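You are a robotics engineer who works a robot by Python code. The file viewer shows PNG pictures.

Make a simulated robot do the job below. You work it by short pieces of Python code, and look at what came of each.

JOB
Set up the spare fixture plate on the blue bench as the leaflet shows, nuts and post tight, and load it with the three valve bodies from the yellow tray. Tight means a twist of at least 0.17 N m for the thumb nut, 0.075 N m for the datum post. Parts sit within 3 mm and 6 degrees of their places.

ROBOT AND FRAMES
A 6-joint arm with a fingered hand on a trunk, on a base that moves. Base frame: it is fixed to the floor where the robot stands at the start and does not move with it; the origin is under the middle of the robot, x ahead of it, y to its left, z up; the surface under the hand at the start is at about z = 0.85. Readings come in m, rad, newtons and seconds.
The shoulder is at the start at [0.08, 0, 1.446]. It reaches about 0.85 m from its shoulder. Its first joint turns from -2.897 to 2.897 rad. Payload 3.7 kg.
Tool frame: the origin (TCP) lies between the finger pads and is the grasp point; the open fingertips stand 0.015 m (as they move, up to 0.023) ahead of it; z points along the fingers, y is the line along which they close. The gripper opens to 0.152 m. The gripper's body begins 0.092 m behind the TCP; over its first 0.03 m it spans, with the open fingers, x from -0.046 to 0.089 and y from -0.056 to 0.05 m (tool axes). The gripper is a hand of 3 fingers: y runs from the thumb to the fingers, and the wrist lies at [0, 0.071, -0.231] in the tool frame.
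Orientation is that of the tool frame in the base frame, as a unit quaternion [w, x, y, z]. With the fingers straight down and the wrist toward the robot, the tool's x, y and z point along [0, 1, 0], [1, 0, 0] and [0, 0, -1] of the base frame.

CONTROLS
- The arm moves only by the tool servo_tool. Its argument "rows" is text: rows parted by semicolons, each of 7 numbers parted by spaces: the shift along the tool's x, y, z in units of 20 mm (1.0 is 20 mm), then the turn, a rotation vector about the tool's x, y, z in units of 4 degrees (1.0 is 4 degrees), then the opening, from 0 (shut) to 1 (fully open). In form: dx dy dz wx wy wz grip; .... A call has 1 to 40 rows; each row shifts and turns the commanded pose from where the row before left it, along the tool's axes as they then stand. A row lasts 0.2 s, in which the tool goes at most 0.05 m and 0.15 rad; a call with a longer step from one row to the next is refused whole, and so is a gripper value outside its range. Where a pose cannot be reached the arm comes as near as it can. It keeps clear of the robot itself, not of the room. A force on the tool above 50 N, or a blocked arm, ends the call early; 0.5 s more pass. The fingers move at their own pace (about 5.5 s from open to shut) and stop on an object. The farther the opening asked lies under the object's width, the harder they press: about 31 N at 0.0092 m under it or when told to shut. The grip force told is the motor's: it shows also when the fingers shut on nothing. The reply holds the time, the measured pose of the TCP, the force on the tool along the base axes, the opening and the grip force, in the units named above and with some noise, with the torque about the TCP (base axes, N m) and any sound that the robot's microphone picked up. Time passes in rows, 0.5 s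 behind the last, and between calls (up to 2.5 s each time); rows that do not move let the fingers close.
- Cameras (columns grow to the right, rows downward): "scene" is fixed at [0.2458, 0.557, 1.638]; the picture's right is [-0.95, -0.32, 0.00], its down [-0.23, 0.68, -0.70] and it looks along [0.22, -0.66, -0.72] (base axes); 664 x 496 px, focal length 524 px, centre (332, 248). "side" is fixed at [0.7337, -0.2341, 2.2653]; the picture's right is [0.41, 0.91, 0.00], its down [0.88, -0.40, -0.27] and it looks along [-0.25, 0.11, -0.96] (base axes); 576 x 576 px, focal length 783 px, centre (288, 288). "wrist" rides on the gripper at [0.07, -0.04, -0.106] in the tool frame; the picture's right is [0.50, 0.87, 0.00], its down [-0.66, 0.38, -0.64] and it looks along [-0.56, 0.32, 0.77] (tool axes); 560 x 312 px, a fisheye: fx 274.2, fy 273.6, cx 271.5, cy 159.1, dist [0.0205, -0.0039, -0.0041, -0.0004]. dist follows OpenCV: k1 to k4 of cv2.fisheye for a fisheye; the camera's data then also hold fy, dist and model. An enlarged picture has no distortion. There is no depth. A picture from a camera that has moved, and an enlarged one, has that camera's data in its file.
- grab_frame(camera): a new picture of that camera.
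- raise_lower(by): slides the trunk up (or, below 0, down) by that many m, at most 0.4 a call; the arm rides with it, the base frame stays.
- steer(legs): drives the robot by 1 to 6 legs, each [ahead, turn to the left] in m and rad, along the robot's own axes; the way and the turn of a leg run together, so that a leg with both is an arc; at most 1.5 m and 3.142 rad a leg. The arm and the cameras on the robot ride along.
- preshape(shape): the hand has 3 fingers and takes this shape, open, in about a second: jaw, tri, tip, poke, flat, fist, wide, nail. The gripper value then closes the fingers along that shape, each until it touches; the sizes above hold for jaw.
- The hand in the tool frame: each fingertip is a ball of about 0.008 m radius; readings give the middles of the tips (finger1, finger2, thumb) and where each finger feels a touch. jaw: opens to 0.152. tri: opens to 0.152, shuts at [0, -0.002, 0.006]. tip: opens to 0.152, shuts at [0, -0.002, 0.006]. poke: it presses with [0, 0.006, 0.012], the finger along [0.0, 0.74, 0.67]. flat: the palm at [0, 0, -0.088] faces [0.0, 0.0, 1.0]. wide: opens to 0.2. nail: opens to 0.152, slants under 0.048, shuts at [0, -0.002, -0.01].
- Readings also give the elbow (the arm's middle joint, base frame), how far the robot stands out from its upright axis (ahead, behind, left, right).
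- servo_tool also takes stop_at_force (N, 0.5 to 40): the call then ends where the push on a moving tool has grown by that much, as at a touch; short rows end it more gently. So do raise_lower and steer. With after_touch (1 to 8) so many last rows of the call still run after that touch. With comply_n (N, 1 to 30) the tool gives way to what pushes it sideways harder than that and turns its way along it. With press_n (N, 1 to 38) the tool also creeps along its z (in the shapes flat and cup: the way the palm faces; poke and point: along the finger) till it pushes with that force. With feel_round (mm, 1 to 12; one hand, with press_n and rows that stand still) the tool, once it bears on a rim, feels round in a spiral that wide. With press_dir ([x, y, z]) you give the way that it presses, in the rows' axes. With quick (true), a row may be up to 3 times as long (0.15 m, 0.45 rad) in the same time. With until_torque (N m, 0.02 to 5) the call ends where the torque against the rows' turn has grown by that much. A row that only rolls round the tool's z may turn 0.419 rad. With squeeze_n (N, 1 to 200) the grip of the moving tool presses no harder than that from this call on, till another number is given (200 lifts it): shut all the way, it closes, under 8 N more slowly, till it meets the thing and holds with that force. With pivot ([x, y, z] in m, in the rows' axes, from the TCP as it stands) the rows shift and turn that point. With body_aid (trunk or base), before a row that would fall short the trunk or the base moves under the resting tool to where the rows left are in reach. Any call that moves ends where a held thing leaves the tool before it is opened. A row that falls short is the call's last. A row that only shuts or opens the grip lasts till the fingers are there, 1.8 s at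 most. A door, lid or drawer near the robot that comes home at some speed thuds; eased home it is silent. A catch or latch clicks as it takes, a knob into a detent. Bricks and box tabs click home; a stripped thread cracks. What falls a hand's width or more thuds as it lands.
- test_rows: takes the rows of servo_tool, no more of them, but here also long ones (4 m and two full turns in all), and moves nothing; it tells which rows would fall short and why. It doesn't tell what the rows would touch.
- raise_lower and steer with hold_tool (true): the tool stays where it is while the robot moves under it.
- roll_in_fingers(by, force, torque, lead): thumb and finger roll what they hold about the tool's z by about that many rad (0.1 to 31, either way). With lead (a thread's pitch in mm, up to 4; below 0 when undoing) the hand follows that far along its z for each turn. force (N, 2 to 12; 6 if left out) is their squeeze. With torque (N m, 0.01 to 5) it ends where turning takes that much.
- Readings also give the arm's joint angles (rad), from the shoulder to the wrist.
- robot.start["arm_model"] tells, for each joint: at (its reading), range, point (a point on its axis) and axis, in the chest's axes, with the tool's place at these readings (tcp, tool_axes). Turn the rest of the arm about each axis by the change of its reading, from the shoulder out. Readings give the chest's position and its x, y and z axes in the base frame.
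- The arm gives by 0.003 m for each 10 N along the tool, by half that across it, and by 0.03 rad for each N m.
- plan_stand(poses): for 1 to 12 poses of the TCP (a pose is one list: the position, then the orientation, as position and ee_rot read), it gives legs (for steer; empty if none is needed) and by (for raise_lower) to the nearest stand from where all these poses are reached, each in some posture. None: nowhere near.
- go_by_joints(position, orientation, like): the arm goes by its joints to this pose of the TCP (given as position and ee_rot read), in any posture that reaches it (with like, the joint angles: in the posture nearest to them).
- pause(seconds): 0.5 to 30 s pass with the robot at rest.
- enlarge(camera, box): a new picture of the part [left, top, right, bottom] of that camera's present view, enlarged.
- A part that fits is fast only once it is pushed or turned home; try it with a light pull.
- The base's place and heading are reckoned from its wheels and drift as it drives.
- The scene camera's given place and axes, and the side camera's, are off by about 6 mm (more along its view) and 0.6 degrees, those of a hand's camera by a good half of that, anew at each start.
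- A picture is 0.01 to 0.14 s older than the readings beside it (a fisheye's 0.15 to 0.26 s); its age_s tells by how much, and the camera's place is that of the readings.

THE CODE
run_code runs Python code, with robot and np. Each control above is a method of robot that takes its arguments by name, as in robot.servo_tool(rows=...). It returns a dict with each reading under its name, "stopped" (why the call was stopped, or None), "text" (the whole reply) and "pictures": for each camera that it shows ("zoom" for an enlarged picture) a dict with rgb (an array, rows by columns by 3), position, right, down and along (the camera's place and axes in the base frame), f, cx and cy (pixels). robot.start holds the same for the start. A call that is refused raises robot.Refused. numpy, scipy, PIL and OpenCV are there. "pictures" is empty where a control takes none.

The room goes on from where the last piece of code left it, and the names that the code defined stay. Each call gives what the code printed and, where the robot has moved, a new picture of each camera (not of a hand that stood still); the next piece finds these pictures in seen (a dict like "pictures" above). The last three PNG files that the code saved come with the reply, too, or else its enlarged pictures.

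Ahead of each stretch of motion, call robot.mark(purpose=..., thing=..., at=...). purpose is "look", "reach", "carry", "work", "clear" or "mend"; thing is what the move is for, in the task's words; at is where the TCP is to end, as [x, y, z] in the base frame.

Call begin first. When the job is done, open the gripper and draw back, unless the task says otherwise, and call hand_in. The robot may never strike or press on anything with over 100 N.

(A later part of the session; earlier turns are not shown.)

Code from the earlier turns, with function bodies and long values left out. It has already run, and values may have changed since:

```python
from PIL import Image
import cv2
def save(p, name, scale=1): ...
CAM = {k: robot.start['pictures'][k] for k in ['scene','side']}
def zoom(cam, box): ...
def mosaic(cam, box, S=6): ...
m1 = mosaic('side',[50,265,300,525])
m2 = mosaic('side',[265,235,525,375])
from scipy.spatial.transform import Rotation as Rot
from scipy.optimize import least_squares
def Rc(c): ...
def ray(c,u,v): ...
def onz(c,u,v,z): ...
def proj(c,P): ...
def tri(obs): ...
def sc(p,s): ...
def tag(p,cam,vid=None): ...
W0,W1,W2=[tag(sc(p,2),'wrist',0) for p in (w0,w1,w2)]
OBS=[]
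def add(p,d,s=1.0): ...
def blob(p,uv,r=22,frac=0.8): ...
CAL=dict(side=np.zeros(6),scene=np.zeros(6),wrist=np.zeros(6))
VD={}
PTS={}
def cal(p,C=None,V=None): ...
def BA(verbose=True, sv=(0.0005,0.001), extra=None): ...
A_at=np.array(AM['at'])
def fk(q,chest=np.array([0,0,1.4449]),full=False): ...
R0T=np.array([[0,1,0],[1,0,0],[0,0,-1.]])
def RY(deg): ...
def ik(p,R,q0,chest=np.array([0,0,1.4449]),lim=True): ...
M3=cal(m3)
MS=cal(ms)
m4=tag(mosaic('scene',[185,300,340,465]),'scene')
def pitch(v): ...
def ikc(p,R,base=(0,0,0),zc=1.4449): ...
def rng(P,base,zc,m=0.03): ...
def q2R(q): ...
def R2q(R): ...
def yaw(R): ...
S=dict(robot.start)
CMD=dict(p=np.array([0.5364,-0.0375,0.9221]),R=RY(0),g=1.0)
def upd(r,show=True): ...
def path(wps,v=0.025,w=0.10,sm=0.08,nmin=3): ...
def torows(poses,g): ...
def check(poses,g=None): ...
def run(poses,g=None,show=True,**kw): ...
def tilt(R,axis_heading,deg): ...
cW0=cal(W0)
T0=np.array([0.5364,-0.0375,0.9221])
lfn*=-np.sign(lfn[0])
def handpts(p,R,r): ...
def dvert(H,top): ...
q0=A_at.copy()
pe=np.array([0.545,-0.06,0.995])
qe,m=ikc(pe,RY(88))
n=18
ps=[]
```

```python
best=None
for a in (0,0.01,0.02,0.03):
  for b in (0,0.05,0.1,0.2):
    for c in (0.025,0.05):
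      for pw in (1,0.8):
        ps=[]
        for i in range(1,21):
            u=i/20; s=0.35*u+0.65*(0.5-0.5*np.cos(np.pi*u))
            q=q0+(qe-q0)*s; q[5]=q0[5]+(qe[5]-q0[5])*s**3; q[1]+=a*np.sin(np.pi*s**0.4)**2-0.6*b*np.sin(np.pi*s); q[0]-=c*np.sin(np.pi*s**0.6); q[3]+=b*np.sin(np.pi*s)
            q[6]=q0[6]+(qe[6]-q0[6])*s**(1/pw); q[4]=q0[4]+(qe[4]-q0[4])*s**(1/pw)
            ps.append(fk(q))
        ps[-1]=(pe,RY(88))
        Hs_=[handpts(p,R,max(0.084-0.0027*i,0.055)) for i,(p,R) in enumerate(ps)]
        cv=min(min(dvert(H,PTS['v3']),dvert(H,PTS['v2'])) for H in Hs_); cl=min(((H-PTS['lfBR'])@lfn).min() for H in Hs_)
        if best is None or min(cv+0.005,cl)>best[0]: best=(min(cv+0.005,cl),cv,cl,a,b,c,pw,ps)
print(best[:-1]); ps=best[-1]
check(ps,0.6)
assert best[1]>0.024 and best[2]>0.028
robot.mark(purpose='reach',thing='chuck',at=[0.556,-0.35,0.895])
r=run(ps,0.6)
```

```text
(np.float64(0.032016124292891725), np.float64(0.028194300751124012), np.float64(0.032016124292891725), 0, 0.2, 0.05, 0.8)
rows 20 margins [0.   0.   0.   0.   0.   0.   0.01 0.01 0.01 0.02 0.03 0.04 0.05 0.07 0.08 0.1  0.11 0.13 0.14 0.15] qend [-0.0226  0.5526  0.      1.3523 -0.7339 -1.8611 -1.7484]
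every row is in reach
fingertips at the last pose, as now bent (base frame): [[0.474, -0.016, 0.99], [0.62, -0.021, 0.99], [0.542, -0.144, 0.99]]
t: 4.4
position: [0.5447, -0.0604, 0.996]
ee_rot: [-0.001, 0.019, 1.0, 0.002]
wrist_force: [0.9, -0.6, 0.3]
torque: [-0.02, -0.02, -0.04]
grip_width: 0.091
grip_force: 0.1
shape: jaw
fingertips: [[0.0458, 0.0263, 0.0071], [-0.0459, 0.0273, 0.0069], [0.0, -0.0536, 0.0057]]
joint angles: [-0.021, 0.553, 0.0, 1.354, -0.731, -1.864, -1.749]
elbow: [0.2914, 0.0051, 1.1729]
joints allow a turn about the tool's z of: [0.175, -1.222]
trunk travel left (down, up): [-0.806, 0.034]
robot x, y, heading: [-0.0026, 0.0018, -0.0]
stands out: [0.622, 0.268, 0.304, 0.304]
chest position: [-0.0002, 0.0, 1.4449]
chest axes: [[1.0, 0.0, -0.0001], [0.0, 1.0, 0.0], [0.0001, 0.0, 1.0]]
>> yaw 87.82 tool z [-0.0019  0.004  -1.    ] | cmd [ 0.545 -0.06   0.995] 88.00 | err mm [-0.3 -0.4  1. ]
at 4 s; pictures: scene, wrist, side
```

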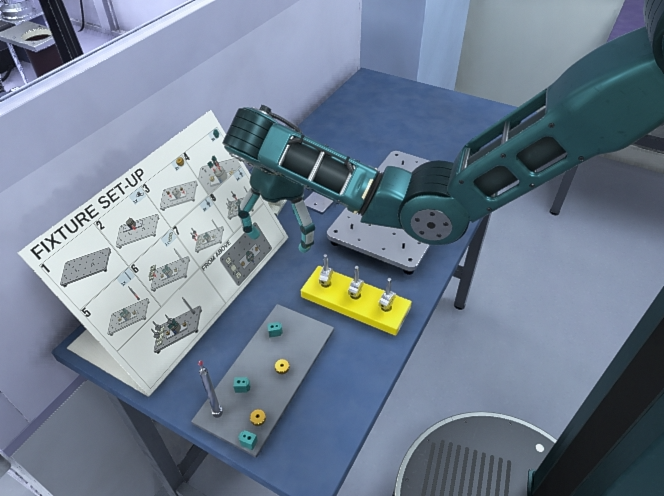

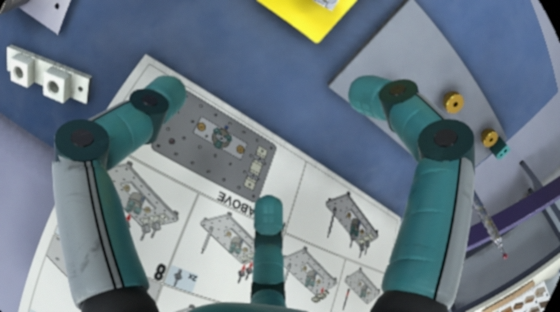

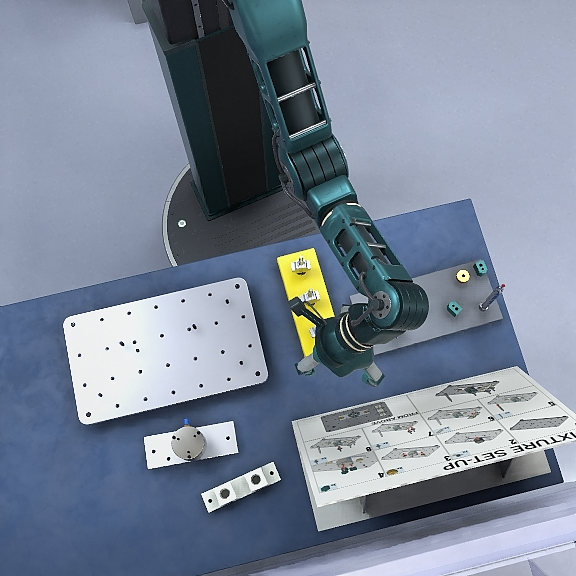

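```python
VID=[0]; VPOSE={}
def fish(c,P):
    q=(np.atleast_2d(P)-c['position'])@Rc(c).T
    r=np.hypot(q[:,0],q[:,1]); th=np.arctan2(r,q[:,2]); k=c['dist']
    td=th*(1+k[0]*th**2+k[1]*th**4+k[2]*th**6+k[3]*th**8)
    return np.stack([c['cx']+c['f']*td*q[:,0]/r,c['cy']+c['fy']*td*q[:,1]/r],1)
def newview():
    VID[0]+=1
    c=tag(robot.grab_frame(camera='wrist')['pictures']['wrist'],'wrist',VID[0]); VPOSE[VID[0]]=dict(cam={k:v for k,v in c.items() if k!='rgb'},S=dict(S),CMD=dict(CMD)); return c
def look(cam,P,half,s=2):
    if cam=='wrist':
        c=cal(VPOSE[VID[0]]['cam']); u,v=fish(c,P)[0]; W,H=560,312
    else:
        c=cal(tag(dict(CAM[cam]),cam)); u,v=proj(c,P)[0]; H,W=CAM[cam]['rgb'].shape[:2]
    u=np.clip(u,4,W-4); v=np.clip(v,4,H-4)
    z=zoom(cam,[max(0,u-half),max(0,v-half),min(W,u+half),min(H,v+half)])
    return tag(sc(z,s),cam,VID[0] if cam=='wrist' else None)
def over(p,name,pts=None,curves=(),lab=True):
    c=cal(p); im=p['rgb'].copy()
    for n,P in (pts or {}).items():
        if (P-c['position'])@c['along']<0.01: continue
        u,v=proj(c,P)[0]-0.5
        if 0<u<im.shape[1] and 0<v<im.shape[0]:
            cv2.circle(im,(int(u*16),int(v*16)),32,(255,0,0),-1,cv2.LINE_AA,4)
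            if lab: cv2.putText(im,n,(int(u)+12,int(v)-12),0,0.5,(255,0,0),1,cv2.LINE_AA); print(n,'(%.0f,%.0f)'%(u+.5,v+.5),end=' ')
    for C in curves:
        cv2.polylines(im,[np.int32((proj(c,C)-0.5)*16)],False,(255,0,0),1,cv2.LINE_AA,4)
    if lab and pts: print()
    Image.fromarray(im).save(name)
c=newview(); print(c['position'],c['right'],c['along'])
Wa=look('wrist',[0.64,-0.29,0.86],60); Wb=look('wrist',[0.49,0.17,0.87],50); Wc=tag(sc(zoom('wrist',[100,0,440,200]),2),'wrist',1)
over(Wa,'a.png',PTS); over(Wb,'b.png',PTS); over(Wc,'c.png',PTS)
```

```text
[ 0.4722 -0.0987  1.0999] [-0.4667  0.8843  0.0037] [ 0.5694  0.3038 -0.7639]
ckA (638,700) ckB (609,851) ckL (572,746) h20 (934,349) h21 (673,57) h31 (641,408) h32 (338,140) lfBR (934,990) s30 (866,623) 
j2b (315,856) j2s (343,821) n1 (381,478) 
j1b (904,636) j1s (910,617) j2b (1090,766) j2s (1102,751) lfBL (910,935) lfBR (231,497) n1 (1118,607) s30 (149,50) v3 (754,305)
at 4 s; pictures: a.png, b.png, c.png
```

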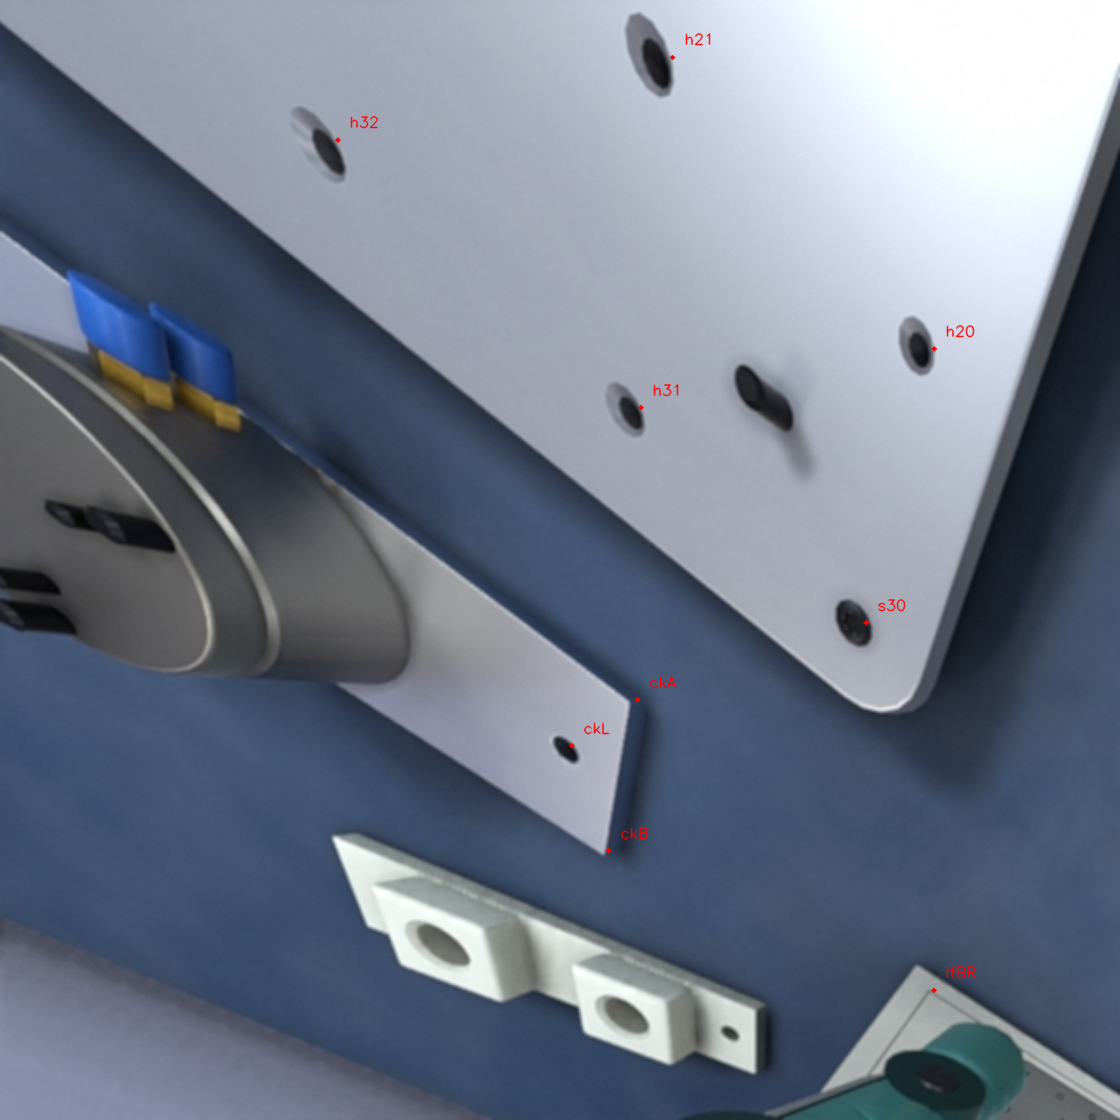

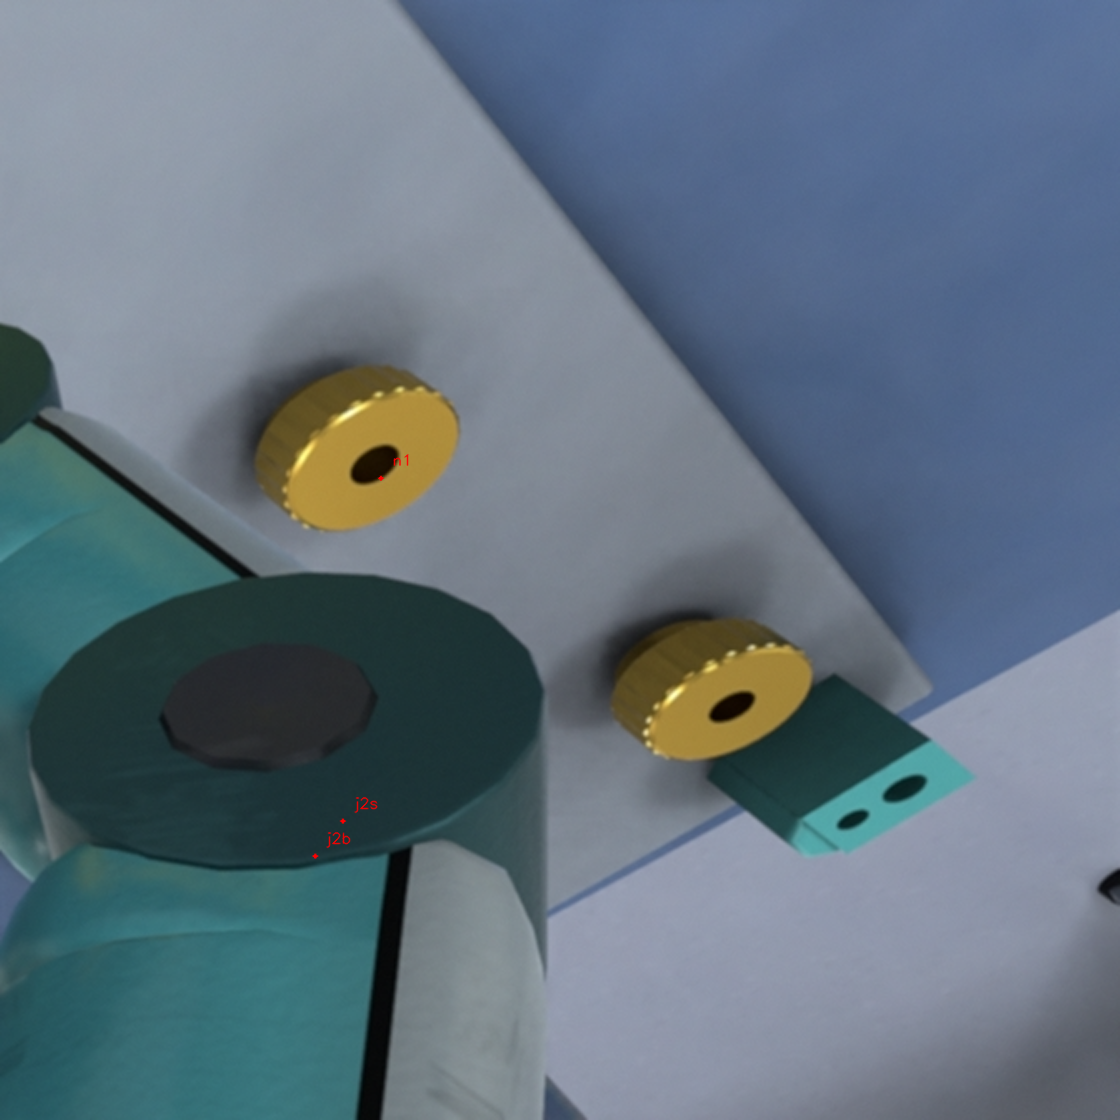

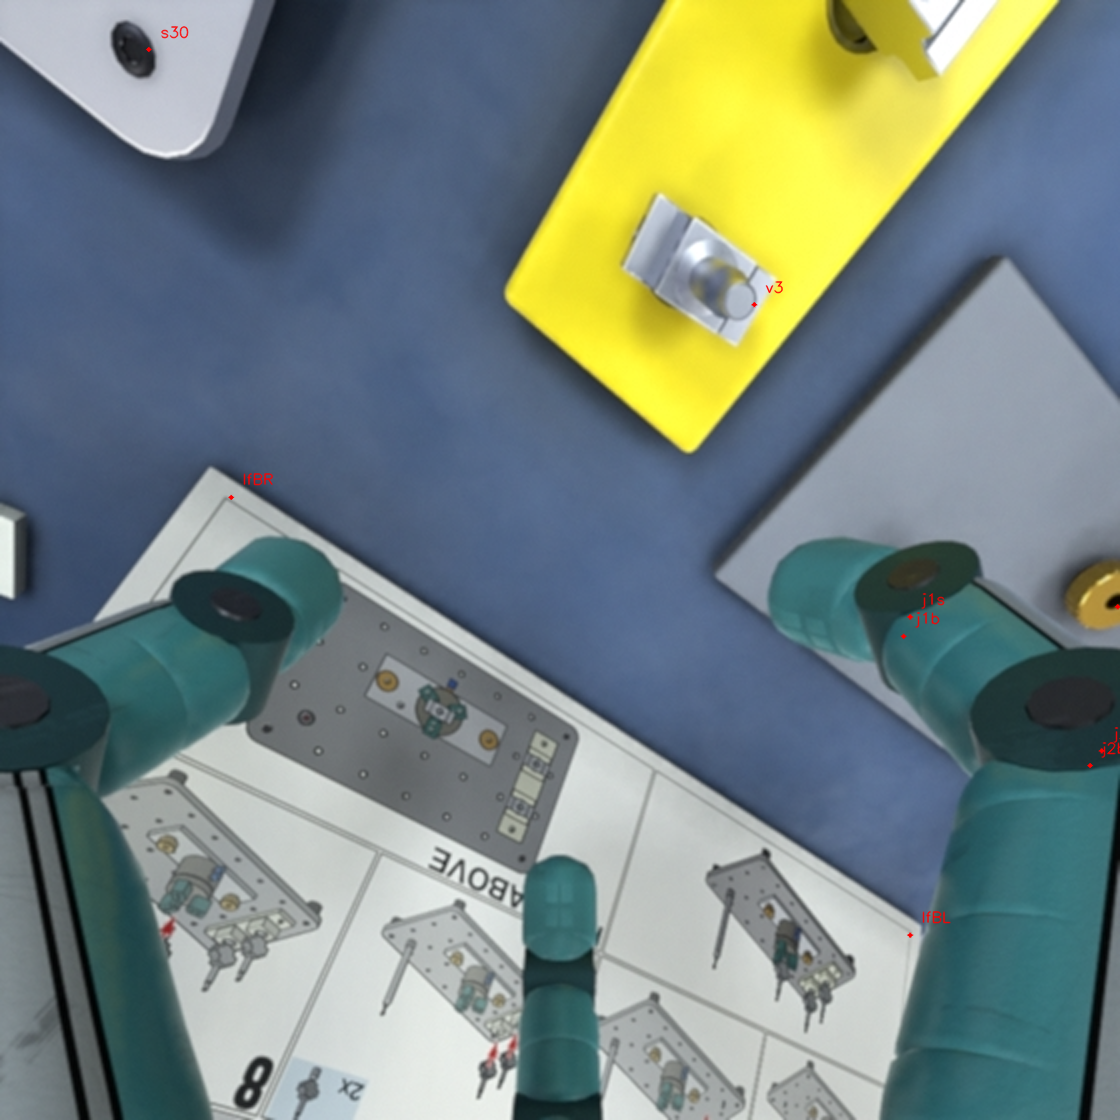

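```python
add(Wa,dict(h21=(650,55),h32=(319,144),h20=(917,346),h31=(626,409),s30=(854,622),ckA=(630,702),ckL=(566,749),ckB=(604,855),neA=(333,837),neL=(730,1033),neB0=(437,944),neB1=(622,1015),neC=(756,1007),neD=(755,1073),lfBR=(931,990)),1.5)
add(Wb,dict(n1=(375,465),n2=(732,707),j3b=(905,788),j3s=(853,819)),1.5)
add(Wc,dict(s30=(134,49),v3=(738,300),lfBR=(227,497),lfBL=(910,925)),1.5)
add(m1,dict(neA=(908,1374),neL=(1331,1248.5),neB0=(1049.5,1371.5),neB1=(1235.5,1287.5),neC=(1339,1181),neD=(1385,1289)))
add(W2,dict(neA=(711,781)),1.5)
add(m2,dict(n2=(1190.5,244.5),j3b=(1295.5,180.5),j3s=(1306.5,204)))
M4=sc(m4,1.6); add(M4,dict(n2=(697,1115),j3b=(617,1324),j3s=(571,1306)),1.5)
BA()
for n in ['s00','h13','ckL','n1','v3']: print(n,PTS[n])
print(np.linalg.norm(PTS['h10']-PTS['h16'])/6)
robot.mark(purpose='reach',thing='chuck',at=[0.545,-0.309,0.995])
r=upd(robot.steer(legs=[[0.083,-0.45]]))
```

```text
cost 29.853043116274026 n 135
[[-0.0003  0.005  -0.0031  0.0069 -0.0048 -0.0005]
 [ 0.0002  0.0001  0.0057  0.0059 -0.0019  0.0045]
 [ 0.0019  0.0002 -0.0013  0.0009 -0.0012 -0.0011]]
sd [[0.0024 0.0034 0.0066 0.0024 0.0018 0.0031]
 [0.0024 0.0025 0.0048 0.0012 0.0024 0.0025]
 [0.0006 0.0021 0.0023 0.0015 0.0023 0.0027]]
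V [[-0.0053 -0.0412  0.0714  0.8979  1.9844 -2.8421]
 [ 0.0635  0.0486 -0.0851 -0.8358 -2.1758  2.5714]]
pt sd [0.0015 0.0013 0.0035] plate z 0.8798389397328377
[('wrist', 1, 'lfBL', array([-0.4,  5.9]))]
s00 [ 0.3303 -0.1626  0.8803]
h13 [ 0.3598 -0.324   0.8798]
ckL [ 0.5746 -0.287   0.8556]
n1 [0.4807 0.1337 0.8725]
v3 [ 0.4703 -0.0609  0.9473]
0.05042135275810774
t: 6.5
position: [0.5491, -0.3041, 0.9946]
ee_rot: [0.0, 0.236, 0.972, 0.002]
wrist_force: [0.1, -0.6, -0.5]
torque: [0.02, 0.01, 0.01]
grip_width: 0.0909
grip_force: 0.1
shape: jaw
fingertips: [[0.0458, 0.0263, 0.0071], [-0.0459, 0.0273, 0.0069], [0.0, -0.0536, 0.0057]]
joint angles: [-0.019, 0.553, 0.0, 1.353, -0.731, -1.862, -1.747]
elbow: [0.3415, -0.1372, 1.1755]
trunk travel left (down, up): [-0.806, 0.034]
robot x, y, heading: [0.0789, -0.0139, -0.431]
stands out: [0.623, 0.268, 0.304, 0.304]
chest position: [0.0802, -0.0197, 1.4458]
chest axes: [[0.9063, -0.4227, -0.0008], [0.4227, 0.9063, 0.0004], [0.0006, -0.0007, 1.0]]
>> yaw 62.71 tool z [ 0.0009  0.0039 -1.    ] | cmd [ 0.545 -0.06   0.995] 88.00 | err mm [   4.1 -244.1   -0.4]
at 7 s; pictures: scene, wrist, side
```

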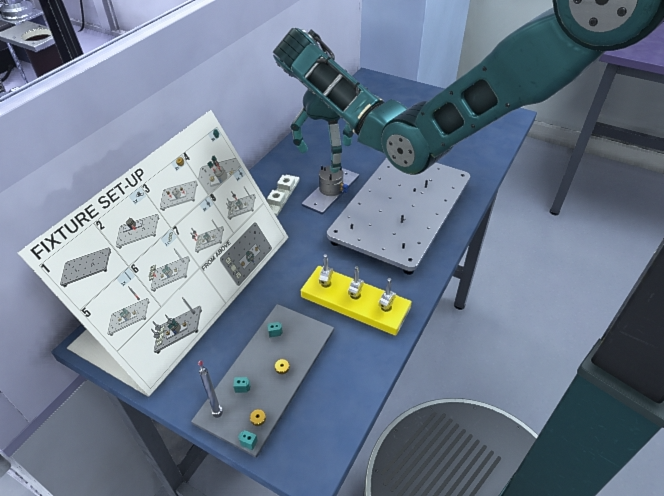

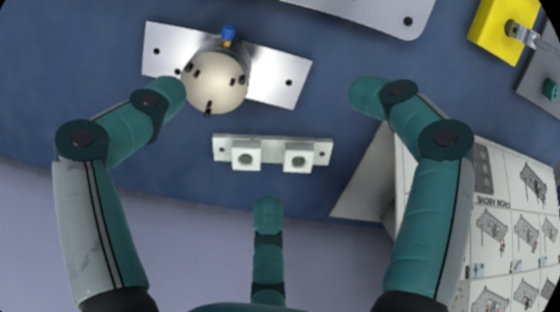

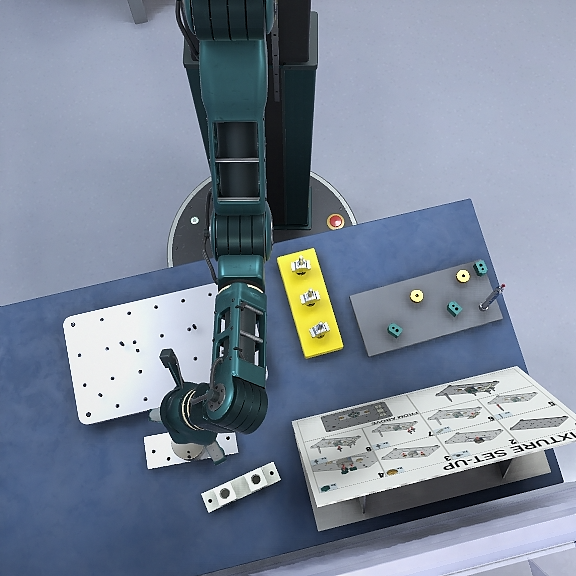

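```python
BASE=np.array([0.0802,-0.0197,-0.4364]); B=Rot.from_euler('z',BASE[2]).as_matrix()
CMD.update(p=np.array([BASE[0],BASE[1],0])+B@np.array([0.5452,-0.06,0.995]),R=B@CMD['R']); print(CMD['p'],yaw(CMD['R']))
c=newview(); print(c['position'],c['right'],c['along'])
Wa=look('wrist',[0.575,-0.345,0.88],105); Wb=tag(sc(zoom('wrist',[120,0,560,150]),2),'wrist',VID[0])
over(Wa,'a.png',PTS); over(Wb,'b.png',PTS)
m6=tag(mosaic('scene',[262,155,372,225]),'scene'); M6=sc(m6,2); over(M6,'c.png',PTS)
m7=tag(mosaic('side',[265,235,525,375]),'side')
m8=tag(mosaic('scene',[295,245,420,345]),'scene')
```

```text
[ 0.5489 -0.3045  0.995 ] 62.99612182049086
[ 0.4668 -0.3066  1.099 ] [-0.0484  0.9988  0.0033] [ 0.6429  0.0337 -0.7651]
ckA (1021,464) ckB (932,694) ckL (914,570) neA (580,814) neB0 (728,913) neB1 (956,921) neC (1109,833) neD (1087,934) neL (1062,886) 
ckA (330,696) ckB (300,773) ckL (294,731) h10 (702,210) h11 (562,139) h12 (402,57) h20 (576,454) h21 (462,411) h22 (336,364) h23 (196,311) h24 (39,252) h31 (404,568) h32 (299,536) h33 (183,501) h34 (57,463) j1b (936,693) j1s (944,680) j2b (1109,717) lfBL (895,870) lfBR (469,775) s30 (502,606) v3 (1025,578) neA (182,813) neB0 (232,846) neB1 (308,849) neC (359,820) neD (352,853) neL (343,837) 
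ckA (723,687) ckB (476,580) ckL (640,591) h21 (1295,837) h31 (1041,744) h32 (1170,582) h33 (1292,428) neA (448,270) neB0 (291,302) neB1 (172,487) neC (179,710) neD (10,666) neL (115,651)
at 7 s; pictures: a.png, b.png, c.png
```

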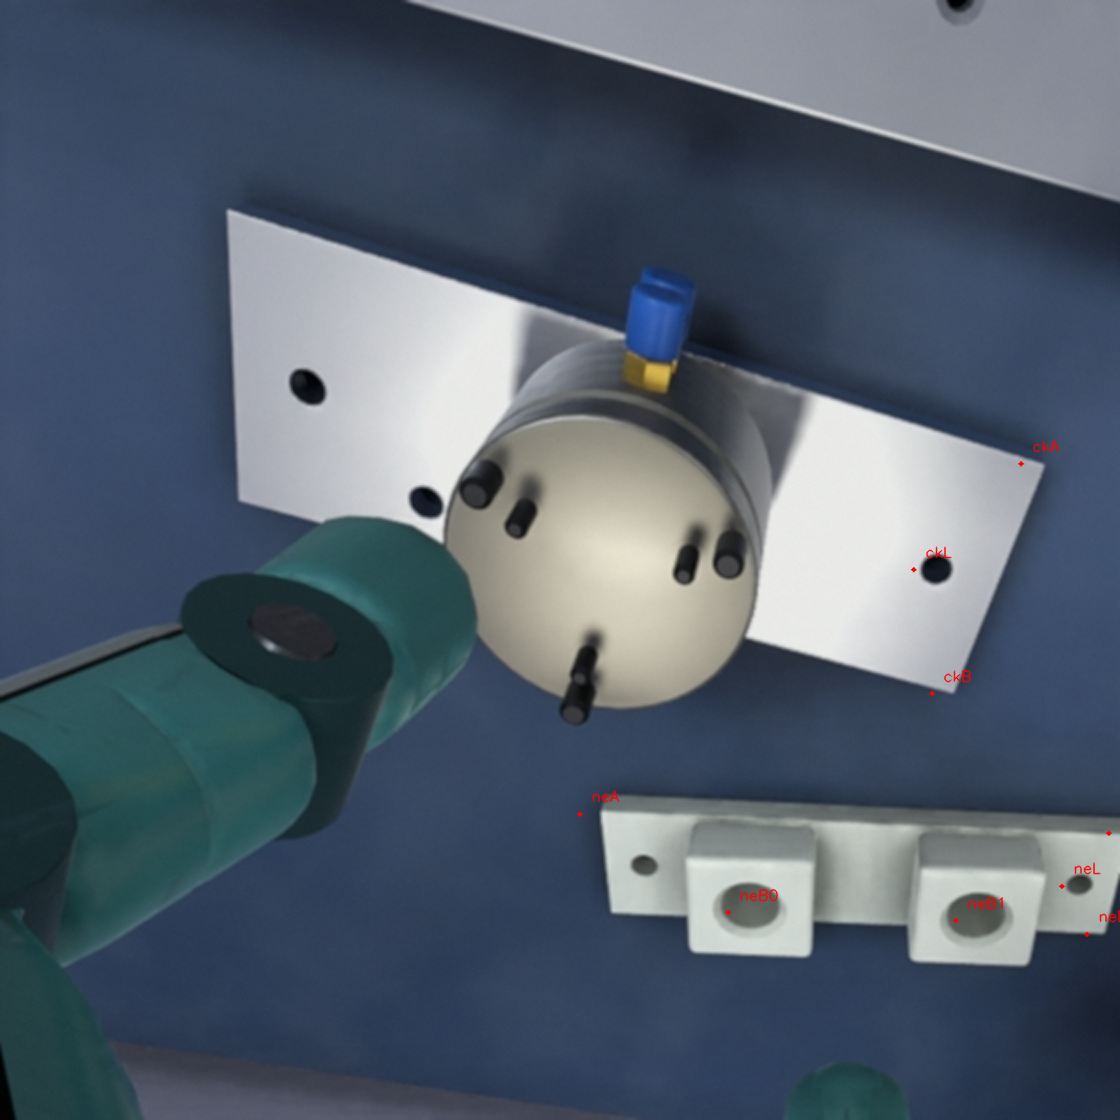

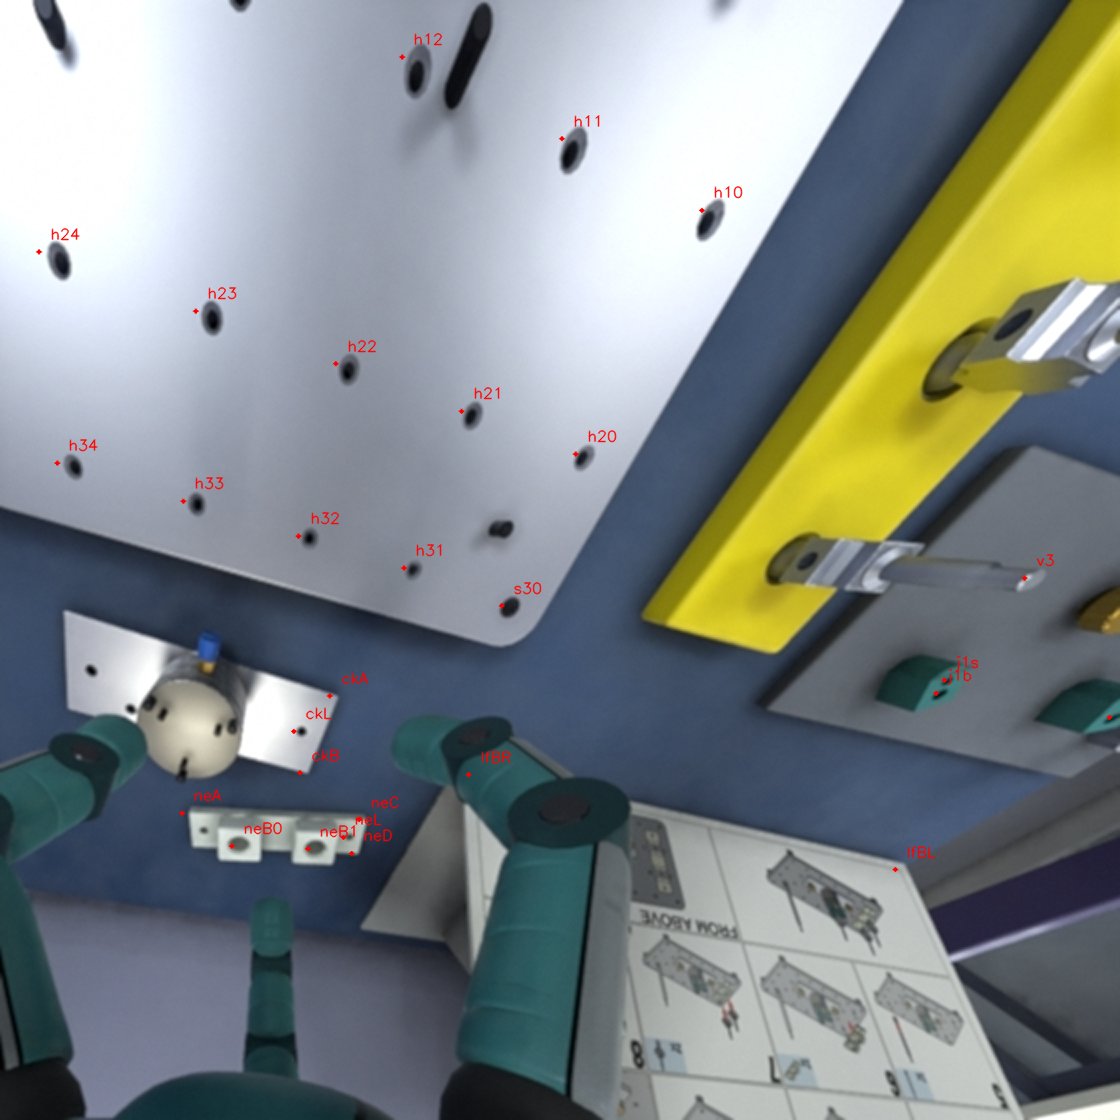

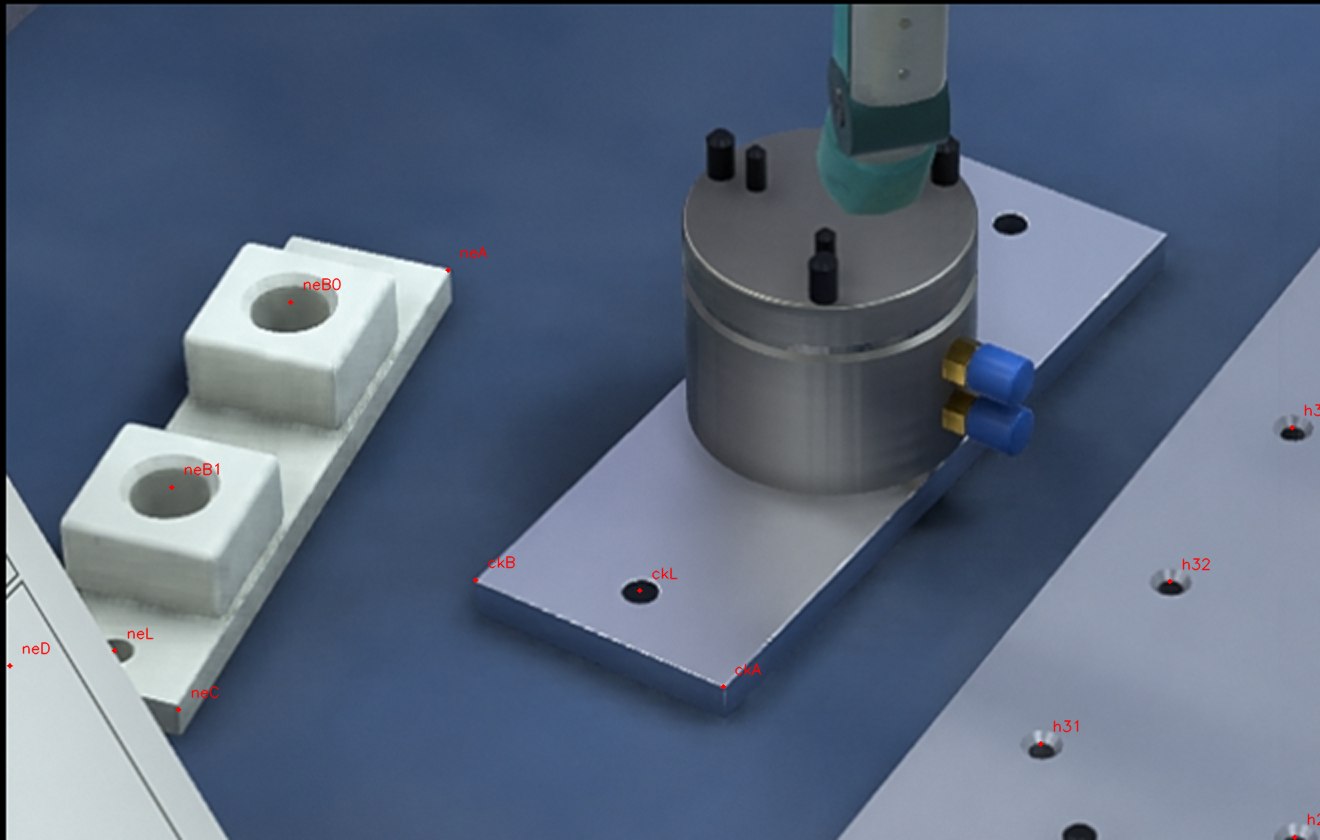

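```python
OBS[:]=[o for o in OBS if not(o[1]=='lfBL' and o[0]['cam']=='wrist')]
add(Wa,dict(ckA=(1045,464),ckB=(954,693),ckL=(936,568),ckC=(227,209),ckD=(239,500),ckR=(308,387),ckH=(426,502),neA=(601,810),neB0=(749,911),neB1=(976,920),neL=(1079,884),neR=(644,865),neD=(1105,934),neE=(611,912),
   pRb=(474,494),pRs=(515,528),pLb=(728,565),pLs=(684,576),pFb=(574,714),pFs=(580,678)),1.3)
add(Wb,dict(h10=(711,220),h11=(573,150),h12=(418,71),h20=(584,457),h21=(473,415),h22=(349,369),h23=(212,317),h24=(59,260),h31=(413,570),h32=(309,538),h33=(196,503),h34=(73,466),s30=(510,607),v3=(1031,580)),1.0)
add(m1,dict(ckC=(563,1033),ckD=(588,1224),ckR=(622.5,1119.5),ckH=(711.5,1162.5),neR=(961,1414.5),neE=(951,1485),pLb=(890,1006),pLs=(867.5,1024.5),pFb=(834,1150),pFs=(830,1121.5),pRb=(741,1033),pRs=(767.5,1043)))
add(M6,dict(ckA=(724,687),ckB=(475,581),ckL=(640,592),ckR=(1010,224),ckC=(1168,235),neA=(450,269),neE=(293,236),neB0=(290,303),neB1=(171,488),neC=(179,708)),2)
add(W2,dict(pLb=(320,892),pFb=(427,966),pFs=(393,956),pRs=(252,943)),2)
DR=np.zeros(3)
def cal(p,C=None,V=None):
    C=CAL if C is None else C; V=VD if V is None else V
    R=p['R0'] if 'R0' in p else Rc(p); pos=np.array(p.get('p0',p['position']),float); R_,pos_=R,pos
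    if p['cam']!='wrist' or p['vid']<2:
        Z=Rot.from_euler('z',DR[2]).as_matrix(); R=R@Z.T; pos=Z@pos+[DR[0],DR[1],0]
    d=C[p['cam']]+(V.get(p['vid'],0) if p['cam']=='wrist' else 0)
    R2=Rot.from_rotvec(d[3:]).as_matrix().T@R
    q=dict(p); q.update(R0=R_,p0=pos_,position=pos+R.T@d[:3],right=R2[0],down=R2[1],along=R2[2]); return q
def BA(verbose=True, sv=(0.0007,0.0025)):
    cnt={}
    for o in OBS: cnt.setdefault(o[1],set()).add((o[0]['cam'],o[0]['vid']))
    names=sorted(n for n in cnt if len(cnt[n])>1 or n[0]=='h')
    vids=sorted({o[0]['vid'] for o in OBS if o[0]['cam']=='wrist'})
    ob=[o for o in OBS if o[1] in names]
    P0=[]
    for n in names:
        oo=[(cal(o[0]),*o[2]) for o in ob if o[1]==n]
        P0.append(PTS[n] if n in PTS else (tri(oo)[0] if len(cnt[n])>1 else onz(*oo[0],0.88)))
    keys=['side','scene']+vids
    ki=np.array([keys.index(o[0]['vid'] if o[0]['cam']=='wrist' else o[0]['cam']) for o in ob]); pi=np.array([names.index(o[1]) for o in ob])
    old=(ki<4)[:,None]
    R0=np.array([o[0]['R0'] if 'R0' in o[0] else Rc(o[0]) for o in ob]); p0=np.array([o[0].get('p0',o[0]['position']) for o in ob])
    F=np.array([o[0]['f'] for o in ob]); Cc=np.array([[o[0]['cx'],o[0]['cy']] for o in ob]); UV=np.array([o[2] for o in ob]); Sg=np.array([o[3] for o in ob])
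    hi=[i for i,n in enumerate(names) if n[0]=='h']; nv=len(vids)
    def un(x): return x[:18].reshape(3,6), x[18:18+6*nv].reshape(nv,6), x[18+6*nv:-3].reshape(-1,3), x[-3:]
    def rep(x):
        C,V,P,d=un(x); D=np.vstack([C[:2],C[2]+V])[ki]
        X=P[pi]; X=np.where(old,(X-[d[0],d[1],0])@Rot.from_euler('z',d[2]).as_matrix(),X)
        q=np.einsum('nij,nj->ni',R0,X-p0)-D[:,:3]
        q=Rot.from_rotvec(D[:,3:]).inv().apply(q)
        return Cc+F[:,None]*q[:,:2]/q[:,2:]-UV
    def f(x):
        C,V,P,d=un(x)
        pr=np.array([.005,.005,.009,.008,.008,.008])
        return np.concatenate([(rep(x)/Sg[:,None]).ravel(),C[0]/pr,C[1]/pr,C[2]/(pr*.55),(V/np.array([sv[0]]*3+[sv[1]]*3)).ravel(),(P[hi,2]-P[hi,2].mean())/0.00005,d/[.005,.005,.02]])
    x0=np.r_[CAL['side'],CAL['scene'],CAL['wrist'],np.ravel([VD.get(v,np.zeros(6)) for v in vids]),np.ravel(P0),DR]
    s=least_squares(f,x0,x_scale=0.001,max_nfev=8); s=least_squares(f,s.x,x_scale=0.001,loss='soft_l1',f_scale=2.0,max_nfev=15)
    C,V,P,d=un(s.x); CAL.update(side=C[0],scene=C[1],wrist=C[2]); VD.update(dict(zip(vids,V))); PTS.update(dict(zip(names,P))); DR[:]=d
    e=rep(s.x); sd=np.sqrt(np.diag(np.linalg.pinv(s.jac.T@s.jac)))
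    if verbose:
        print('cost',s.cost,'n',len(ob),'drift',d); print(C); print('sd wrist',sd[12:18]); print('V',np.round(V*1000,1)); print('pt sd',un(sd)[2][hi[0]], 'plate z',P[hi,2].mean(),'pitch',np.linalg.norm(PTS['h10']-PTS['h16'])/6)
        print([(o[0]['cam'],o[0]['vid'],o[1],np.round(x,1)) for o,x in zip(ob,e) if np.linalg.norm(x)>2.5*o[3]])
BA()
for n in PTS:
    if n[:2] in('ck','ne') or n[0]=='p': print(n,PTS[n])
hd=lambda v:np.degrees(np.arctan2(v[1],v[0]))
ck=(PTS['ckL']+PTS['ckR'])/2; print(ck,hd(PTS['ckL']-PTS['ckR']),np.mean([PTS[n] for n in PTS if n[0]=='p'],0),hd(PTS['h10']-PTS['h16']))
```

```text
cost 26.755159741043713 n 194 drift [-0.      0.0039  0.0008]
[[-0.0008  0.0049  0.0002  0.0066 -0.004  -0.0006]
 [ 0.0002 -0.0008  0.0079  0.005  -0.0024  0.0052]
 [ 0.0019  0.0006 -0.0013  0.0011 -0.001  -0.0011]]
sd wrist [0.0008 0.0021 0.0024 0.0019 0.0025 0.0027]
V [[-0.  -0.2  0.3  1.7  2.5 -2.5]
 [ 0.2 -0.4  0.5 -2.2 -2.7  3. ]
 [-0.1  0.7 -1.   0.7 -0.2 -0.7]]
pt sd [0.0018 0.0014 0.0035] plate z 0.8796565863943805 pitch 0.050299002784420906
[]
ckA [ 0.551  -0.2615  0.8553]
ckB [ 0.6055 -0.275   0.8555]
ckL [ 0.5749 -0.282   0.8554]
neA [ 0.6444 -0.3617  0.8552]
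neB0 [ 0.6614 -0.3229  0.8721]
neB1 [ 0.6618 -0.2647  0.8718]
neC [ 0.6453 -0.2254  0.8541]
neD [ 0.6792 -0.2254  0.8556]
neL [ 0.6622 -0.2353  0.8552]
ckC [ 0.5123 -0.4177  0.8551]
ckD [ 0.5668 -0.431   0.8552]
ckH [ 0.5652 -0.3914  0.8555]
ckR [ 0.5429 -0.4107  0.8554]
neE [ 0.6781 -0.3621  0.8552]
neR [ 0.6612 -0.3519  0.8552]
pFb [ 0.5829 -0.3523  0.9094]
pFs [ 0.5751 -0.3504  0.9094]
pLb [ 0.5522 -0.3227  0.9093]
pLs [ 0.5543 -0.3304  0.9098]
pRb [ 0.5417 -0.3642  0.9096]
pRs [ 0.5474 -0.3584  0.9091]
[ 0.5589 -0.3463  0.8554] 76.04784494107447 [ 0.5589 -0.3464  0.9094] 79.49045123773082
at 7 s; pictures: none, as the robot has not moved
```

```python
G=np.array([ck[0],ck[1],0.887])
ps=path([([ck[0],ck[1],0.945],67),(G,68)],v=0.018)
zc=S['chest position'][2]; mg=[ikc(p,R,BASE,zc)[1] for p,R in ps]; print(np.round(mg,2)); assert min(mg)>0.05
robot.mark(purpose='reach',thing='chuck',at=list(map(float,G)))
r=run(ps,0.5,)
c=newview()
Wa=look('wrist',[ck[0],ck[1],0.87],150); over(Wa,'a.png',PTS)
Sa=look('scene',[ck[0],ck[1],0.89],42); over(Sa,'b.png',PTS)
```

```text
[0.18 0.22 0.29 0.36 0.44 0.5  0.56 0.6  0.64]
t: 8.8
position: [0.5594, -0.3429, 0.887]
ee_rot: [0.002, 0.194, 0.981, 0.001]
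wrist_force: [0.2, -0.1, 0.1]
torque: [-0.01, 0.0, -0.03]
grip_width: 0.0751
grip_force: 0.1
shape: jaw
fingertips: [[0.0394, 0.0228, 0.0065], [-0.0403, 0.0226, 0.0072], [0.0004, -0.0455, 0.0054]]
joint angles: [0.047, 0.665, 0.0, 0.726, -0.71, -1.374, -1.524]
elbow: [0.3633, -0.1632, 1.2002]
joints allow a turn about the tool's z of: [0.175, -1.222]
trunk travel left (down, up): [-0.806, 0.034]
robot x, y, heading: [0.079, -0.0139, -0.431]
stands out: [0.644, 0.268, 0.304, 0.304]
chest position: [0.0801, -0.0182, 1.4459]
chest axes: [[0.9062, -0.4229, -0.0001], [0.4229, 0.9062, 0.0], [0.0001, 0.0, 1.0]]
>> yaw 67.63 tool z [ 0.0043  0.0012 -1.    ] | cmd [ 0.5589 -0.3463  0.887 ] 68.00 | err mm [ 0.5  3.4 -0. ]
ckA (1003,533) ckB (846,719) ckL (863,617) neA (477,792) neB0 (615,896) neB1 (828,912) neC (969,833) neD (923,905) neL (913,869) ckC (143,198) ckD (134,502) ckH (341,519) ckR (222,398) neE (470,867) neR (510,834) pFb (515,814) pFs (531,784) pLb (740,695) pLs (684,703) pRb (446,607) pRs (489,643) 
ckA (561,924) ckB (317,819) ckL (479,830) h22 (1246,908) h31 (873,981) h32 (1001,821) h33 (1121,669) h34 (1235,525) neA (291,514) neB0 (135,545) neB1 (18,727) neC (25,945) ckC (997,479) ckD (762,390) ckH (709,503) ckR (843,469) neE (137,480) neR (196,526) pFb (557,382) pFs (592,395) pLb (659,503) pLs (661,475) pRb (779,386) pRs (742,400)
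at 9 s; pictures: scene, wrist, side, a.png, b.png
```

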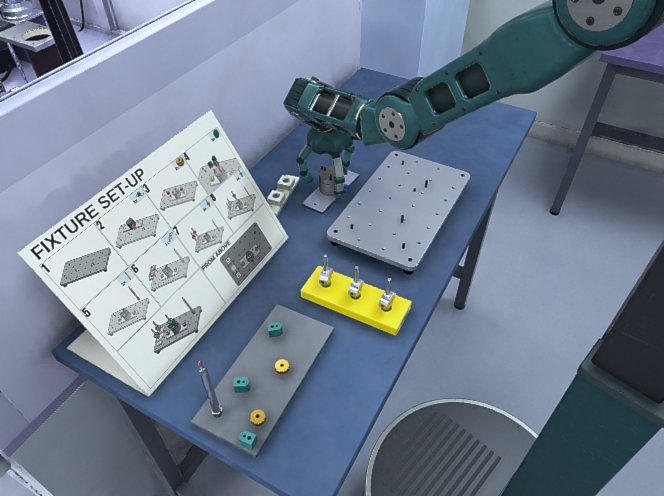

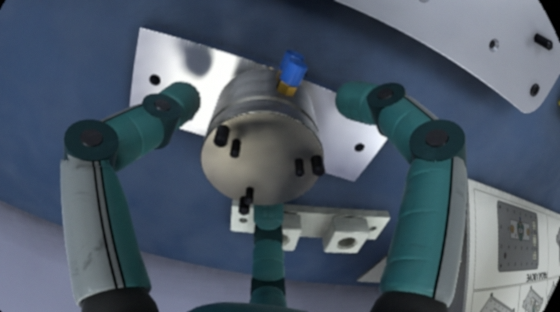

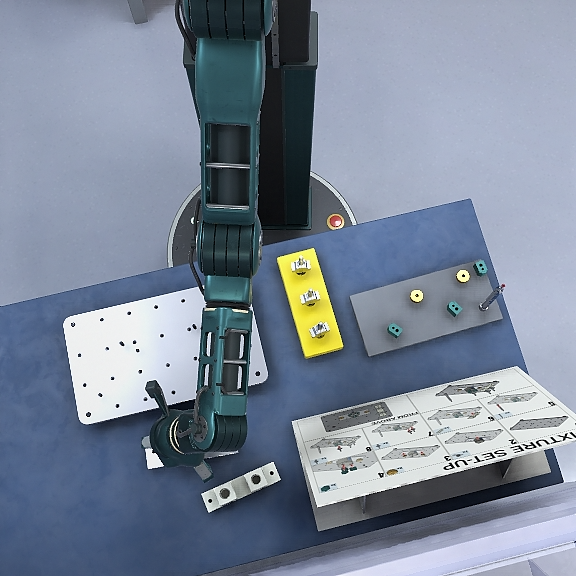

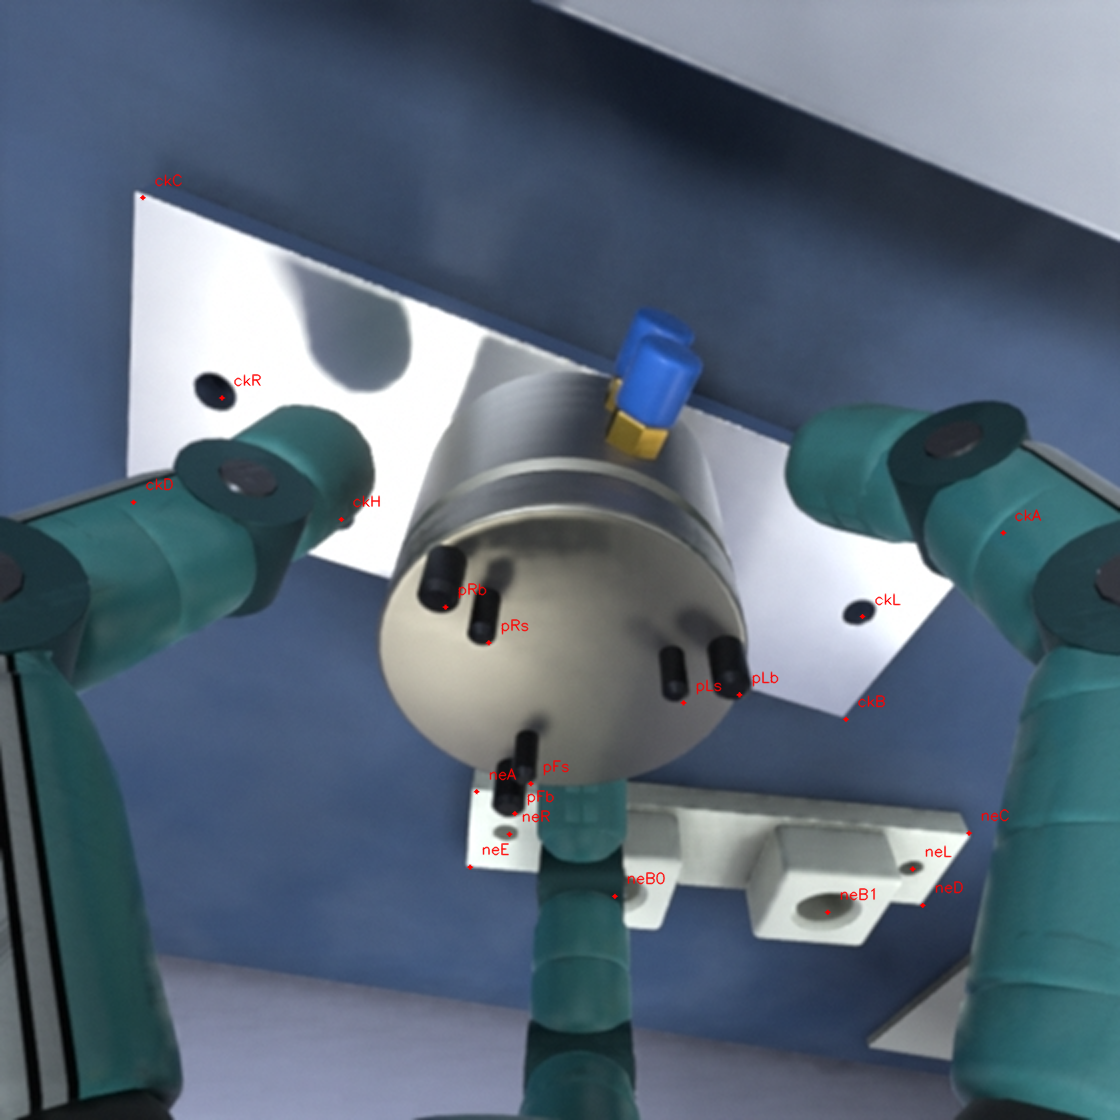

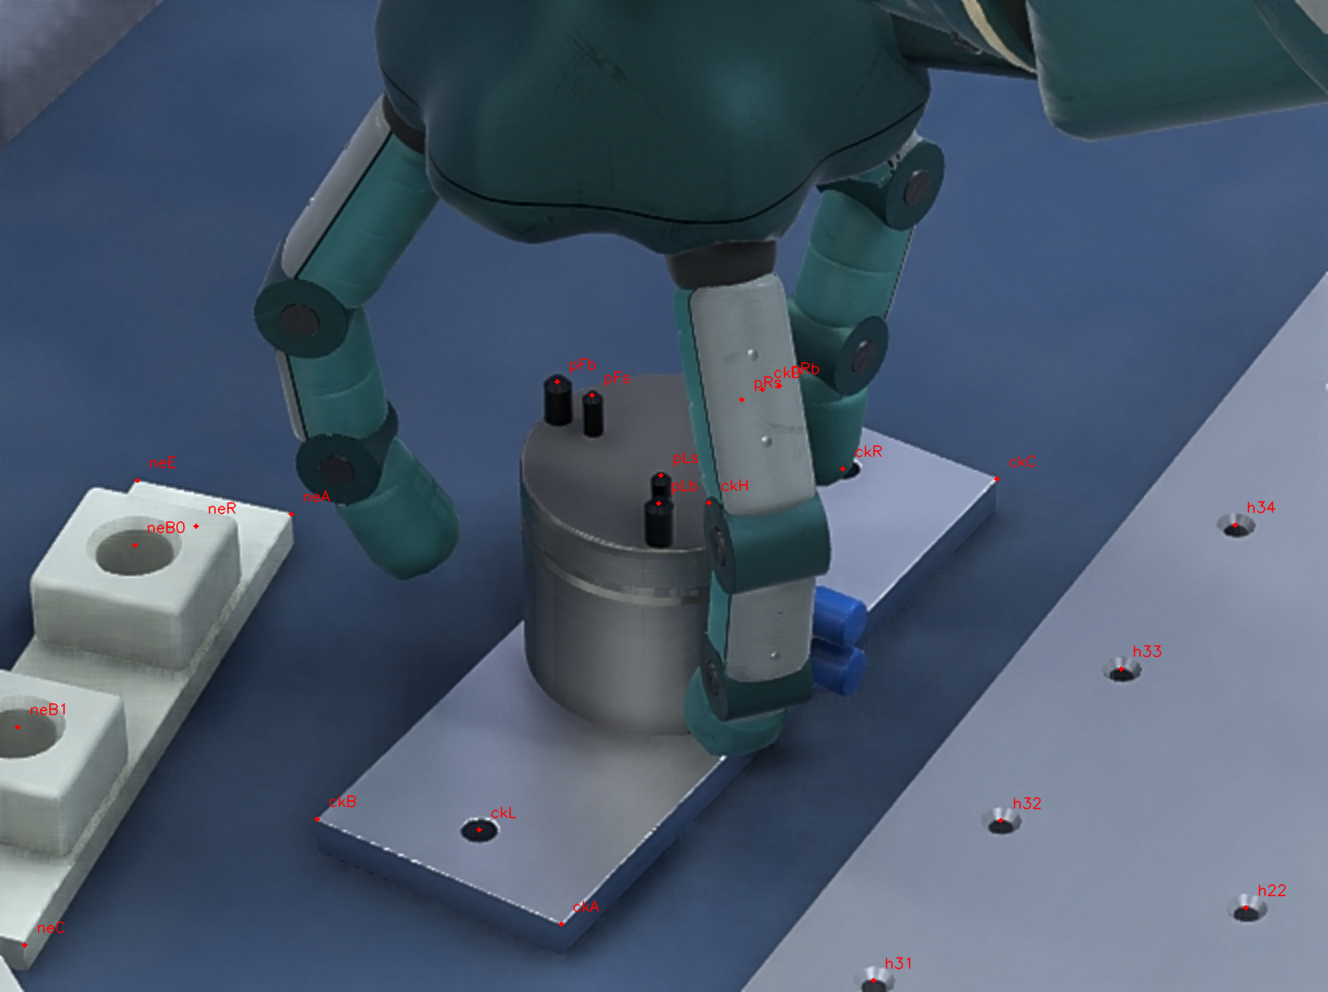

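```python
add(Wa,dict(ckB=(844,717),ckL=(859,612),ckC=(135,191),ckR=(215,391),neB1=(826,911),neL=(911,868),neR=(505,833),neC=(969,833),neD=(922,905),neE=(466,868),
  pRb=(437,598),pRs=(481,634),pLb=(733,688),pLs=(676,692),pFb=(508,807),pFs=(524,777)),1.3)
BA()
Wb=tag(sc(zoom('wrist',[60,60,480,300]),2),'wrist',VID[0]); over(Wb,'a.png',PTS,lab=False)
```

```text
cost 32.577748859445244 n 210 drift [-0.0006  0.0039  0.0007]
[[-0.0012  0.0053 -0.0024  0.007  -0.0039 -0.    ]
 [ 0.0001 -0.0003  0.0061  0.005  -0.002   0.0057]
 [ 0.0019  0.0003 -0.0012  0.0023 -0.0016 -0.0006]]
sd wrist [0.0008 0.0021 0.0024 0.0018 0.0024 0.0027]
V [[ 0.  -0.3  0.4  0.9  2.6 -2.6]
 [ 0.2 -0.4  0.4 -2.9 -2.3  3. ]
 [-0.6  0.1 -1.5 -0.3 -0.1 -0.8]
 [ 0.5  0.7  0.3  3.  -0.6  0.2]]
pt sd [0.0016 0.0013 0.0034] plate z 0.8788774900157593 pitch 0.0504187801906266
[]
at 9 s; pictures: a.png
```

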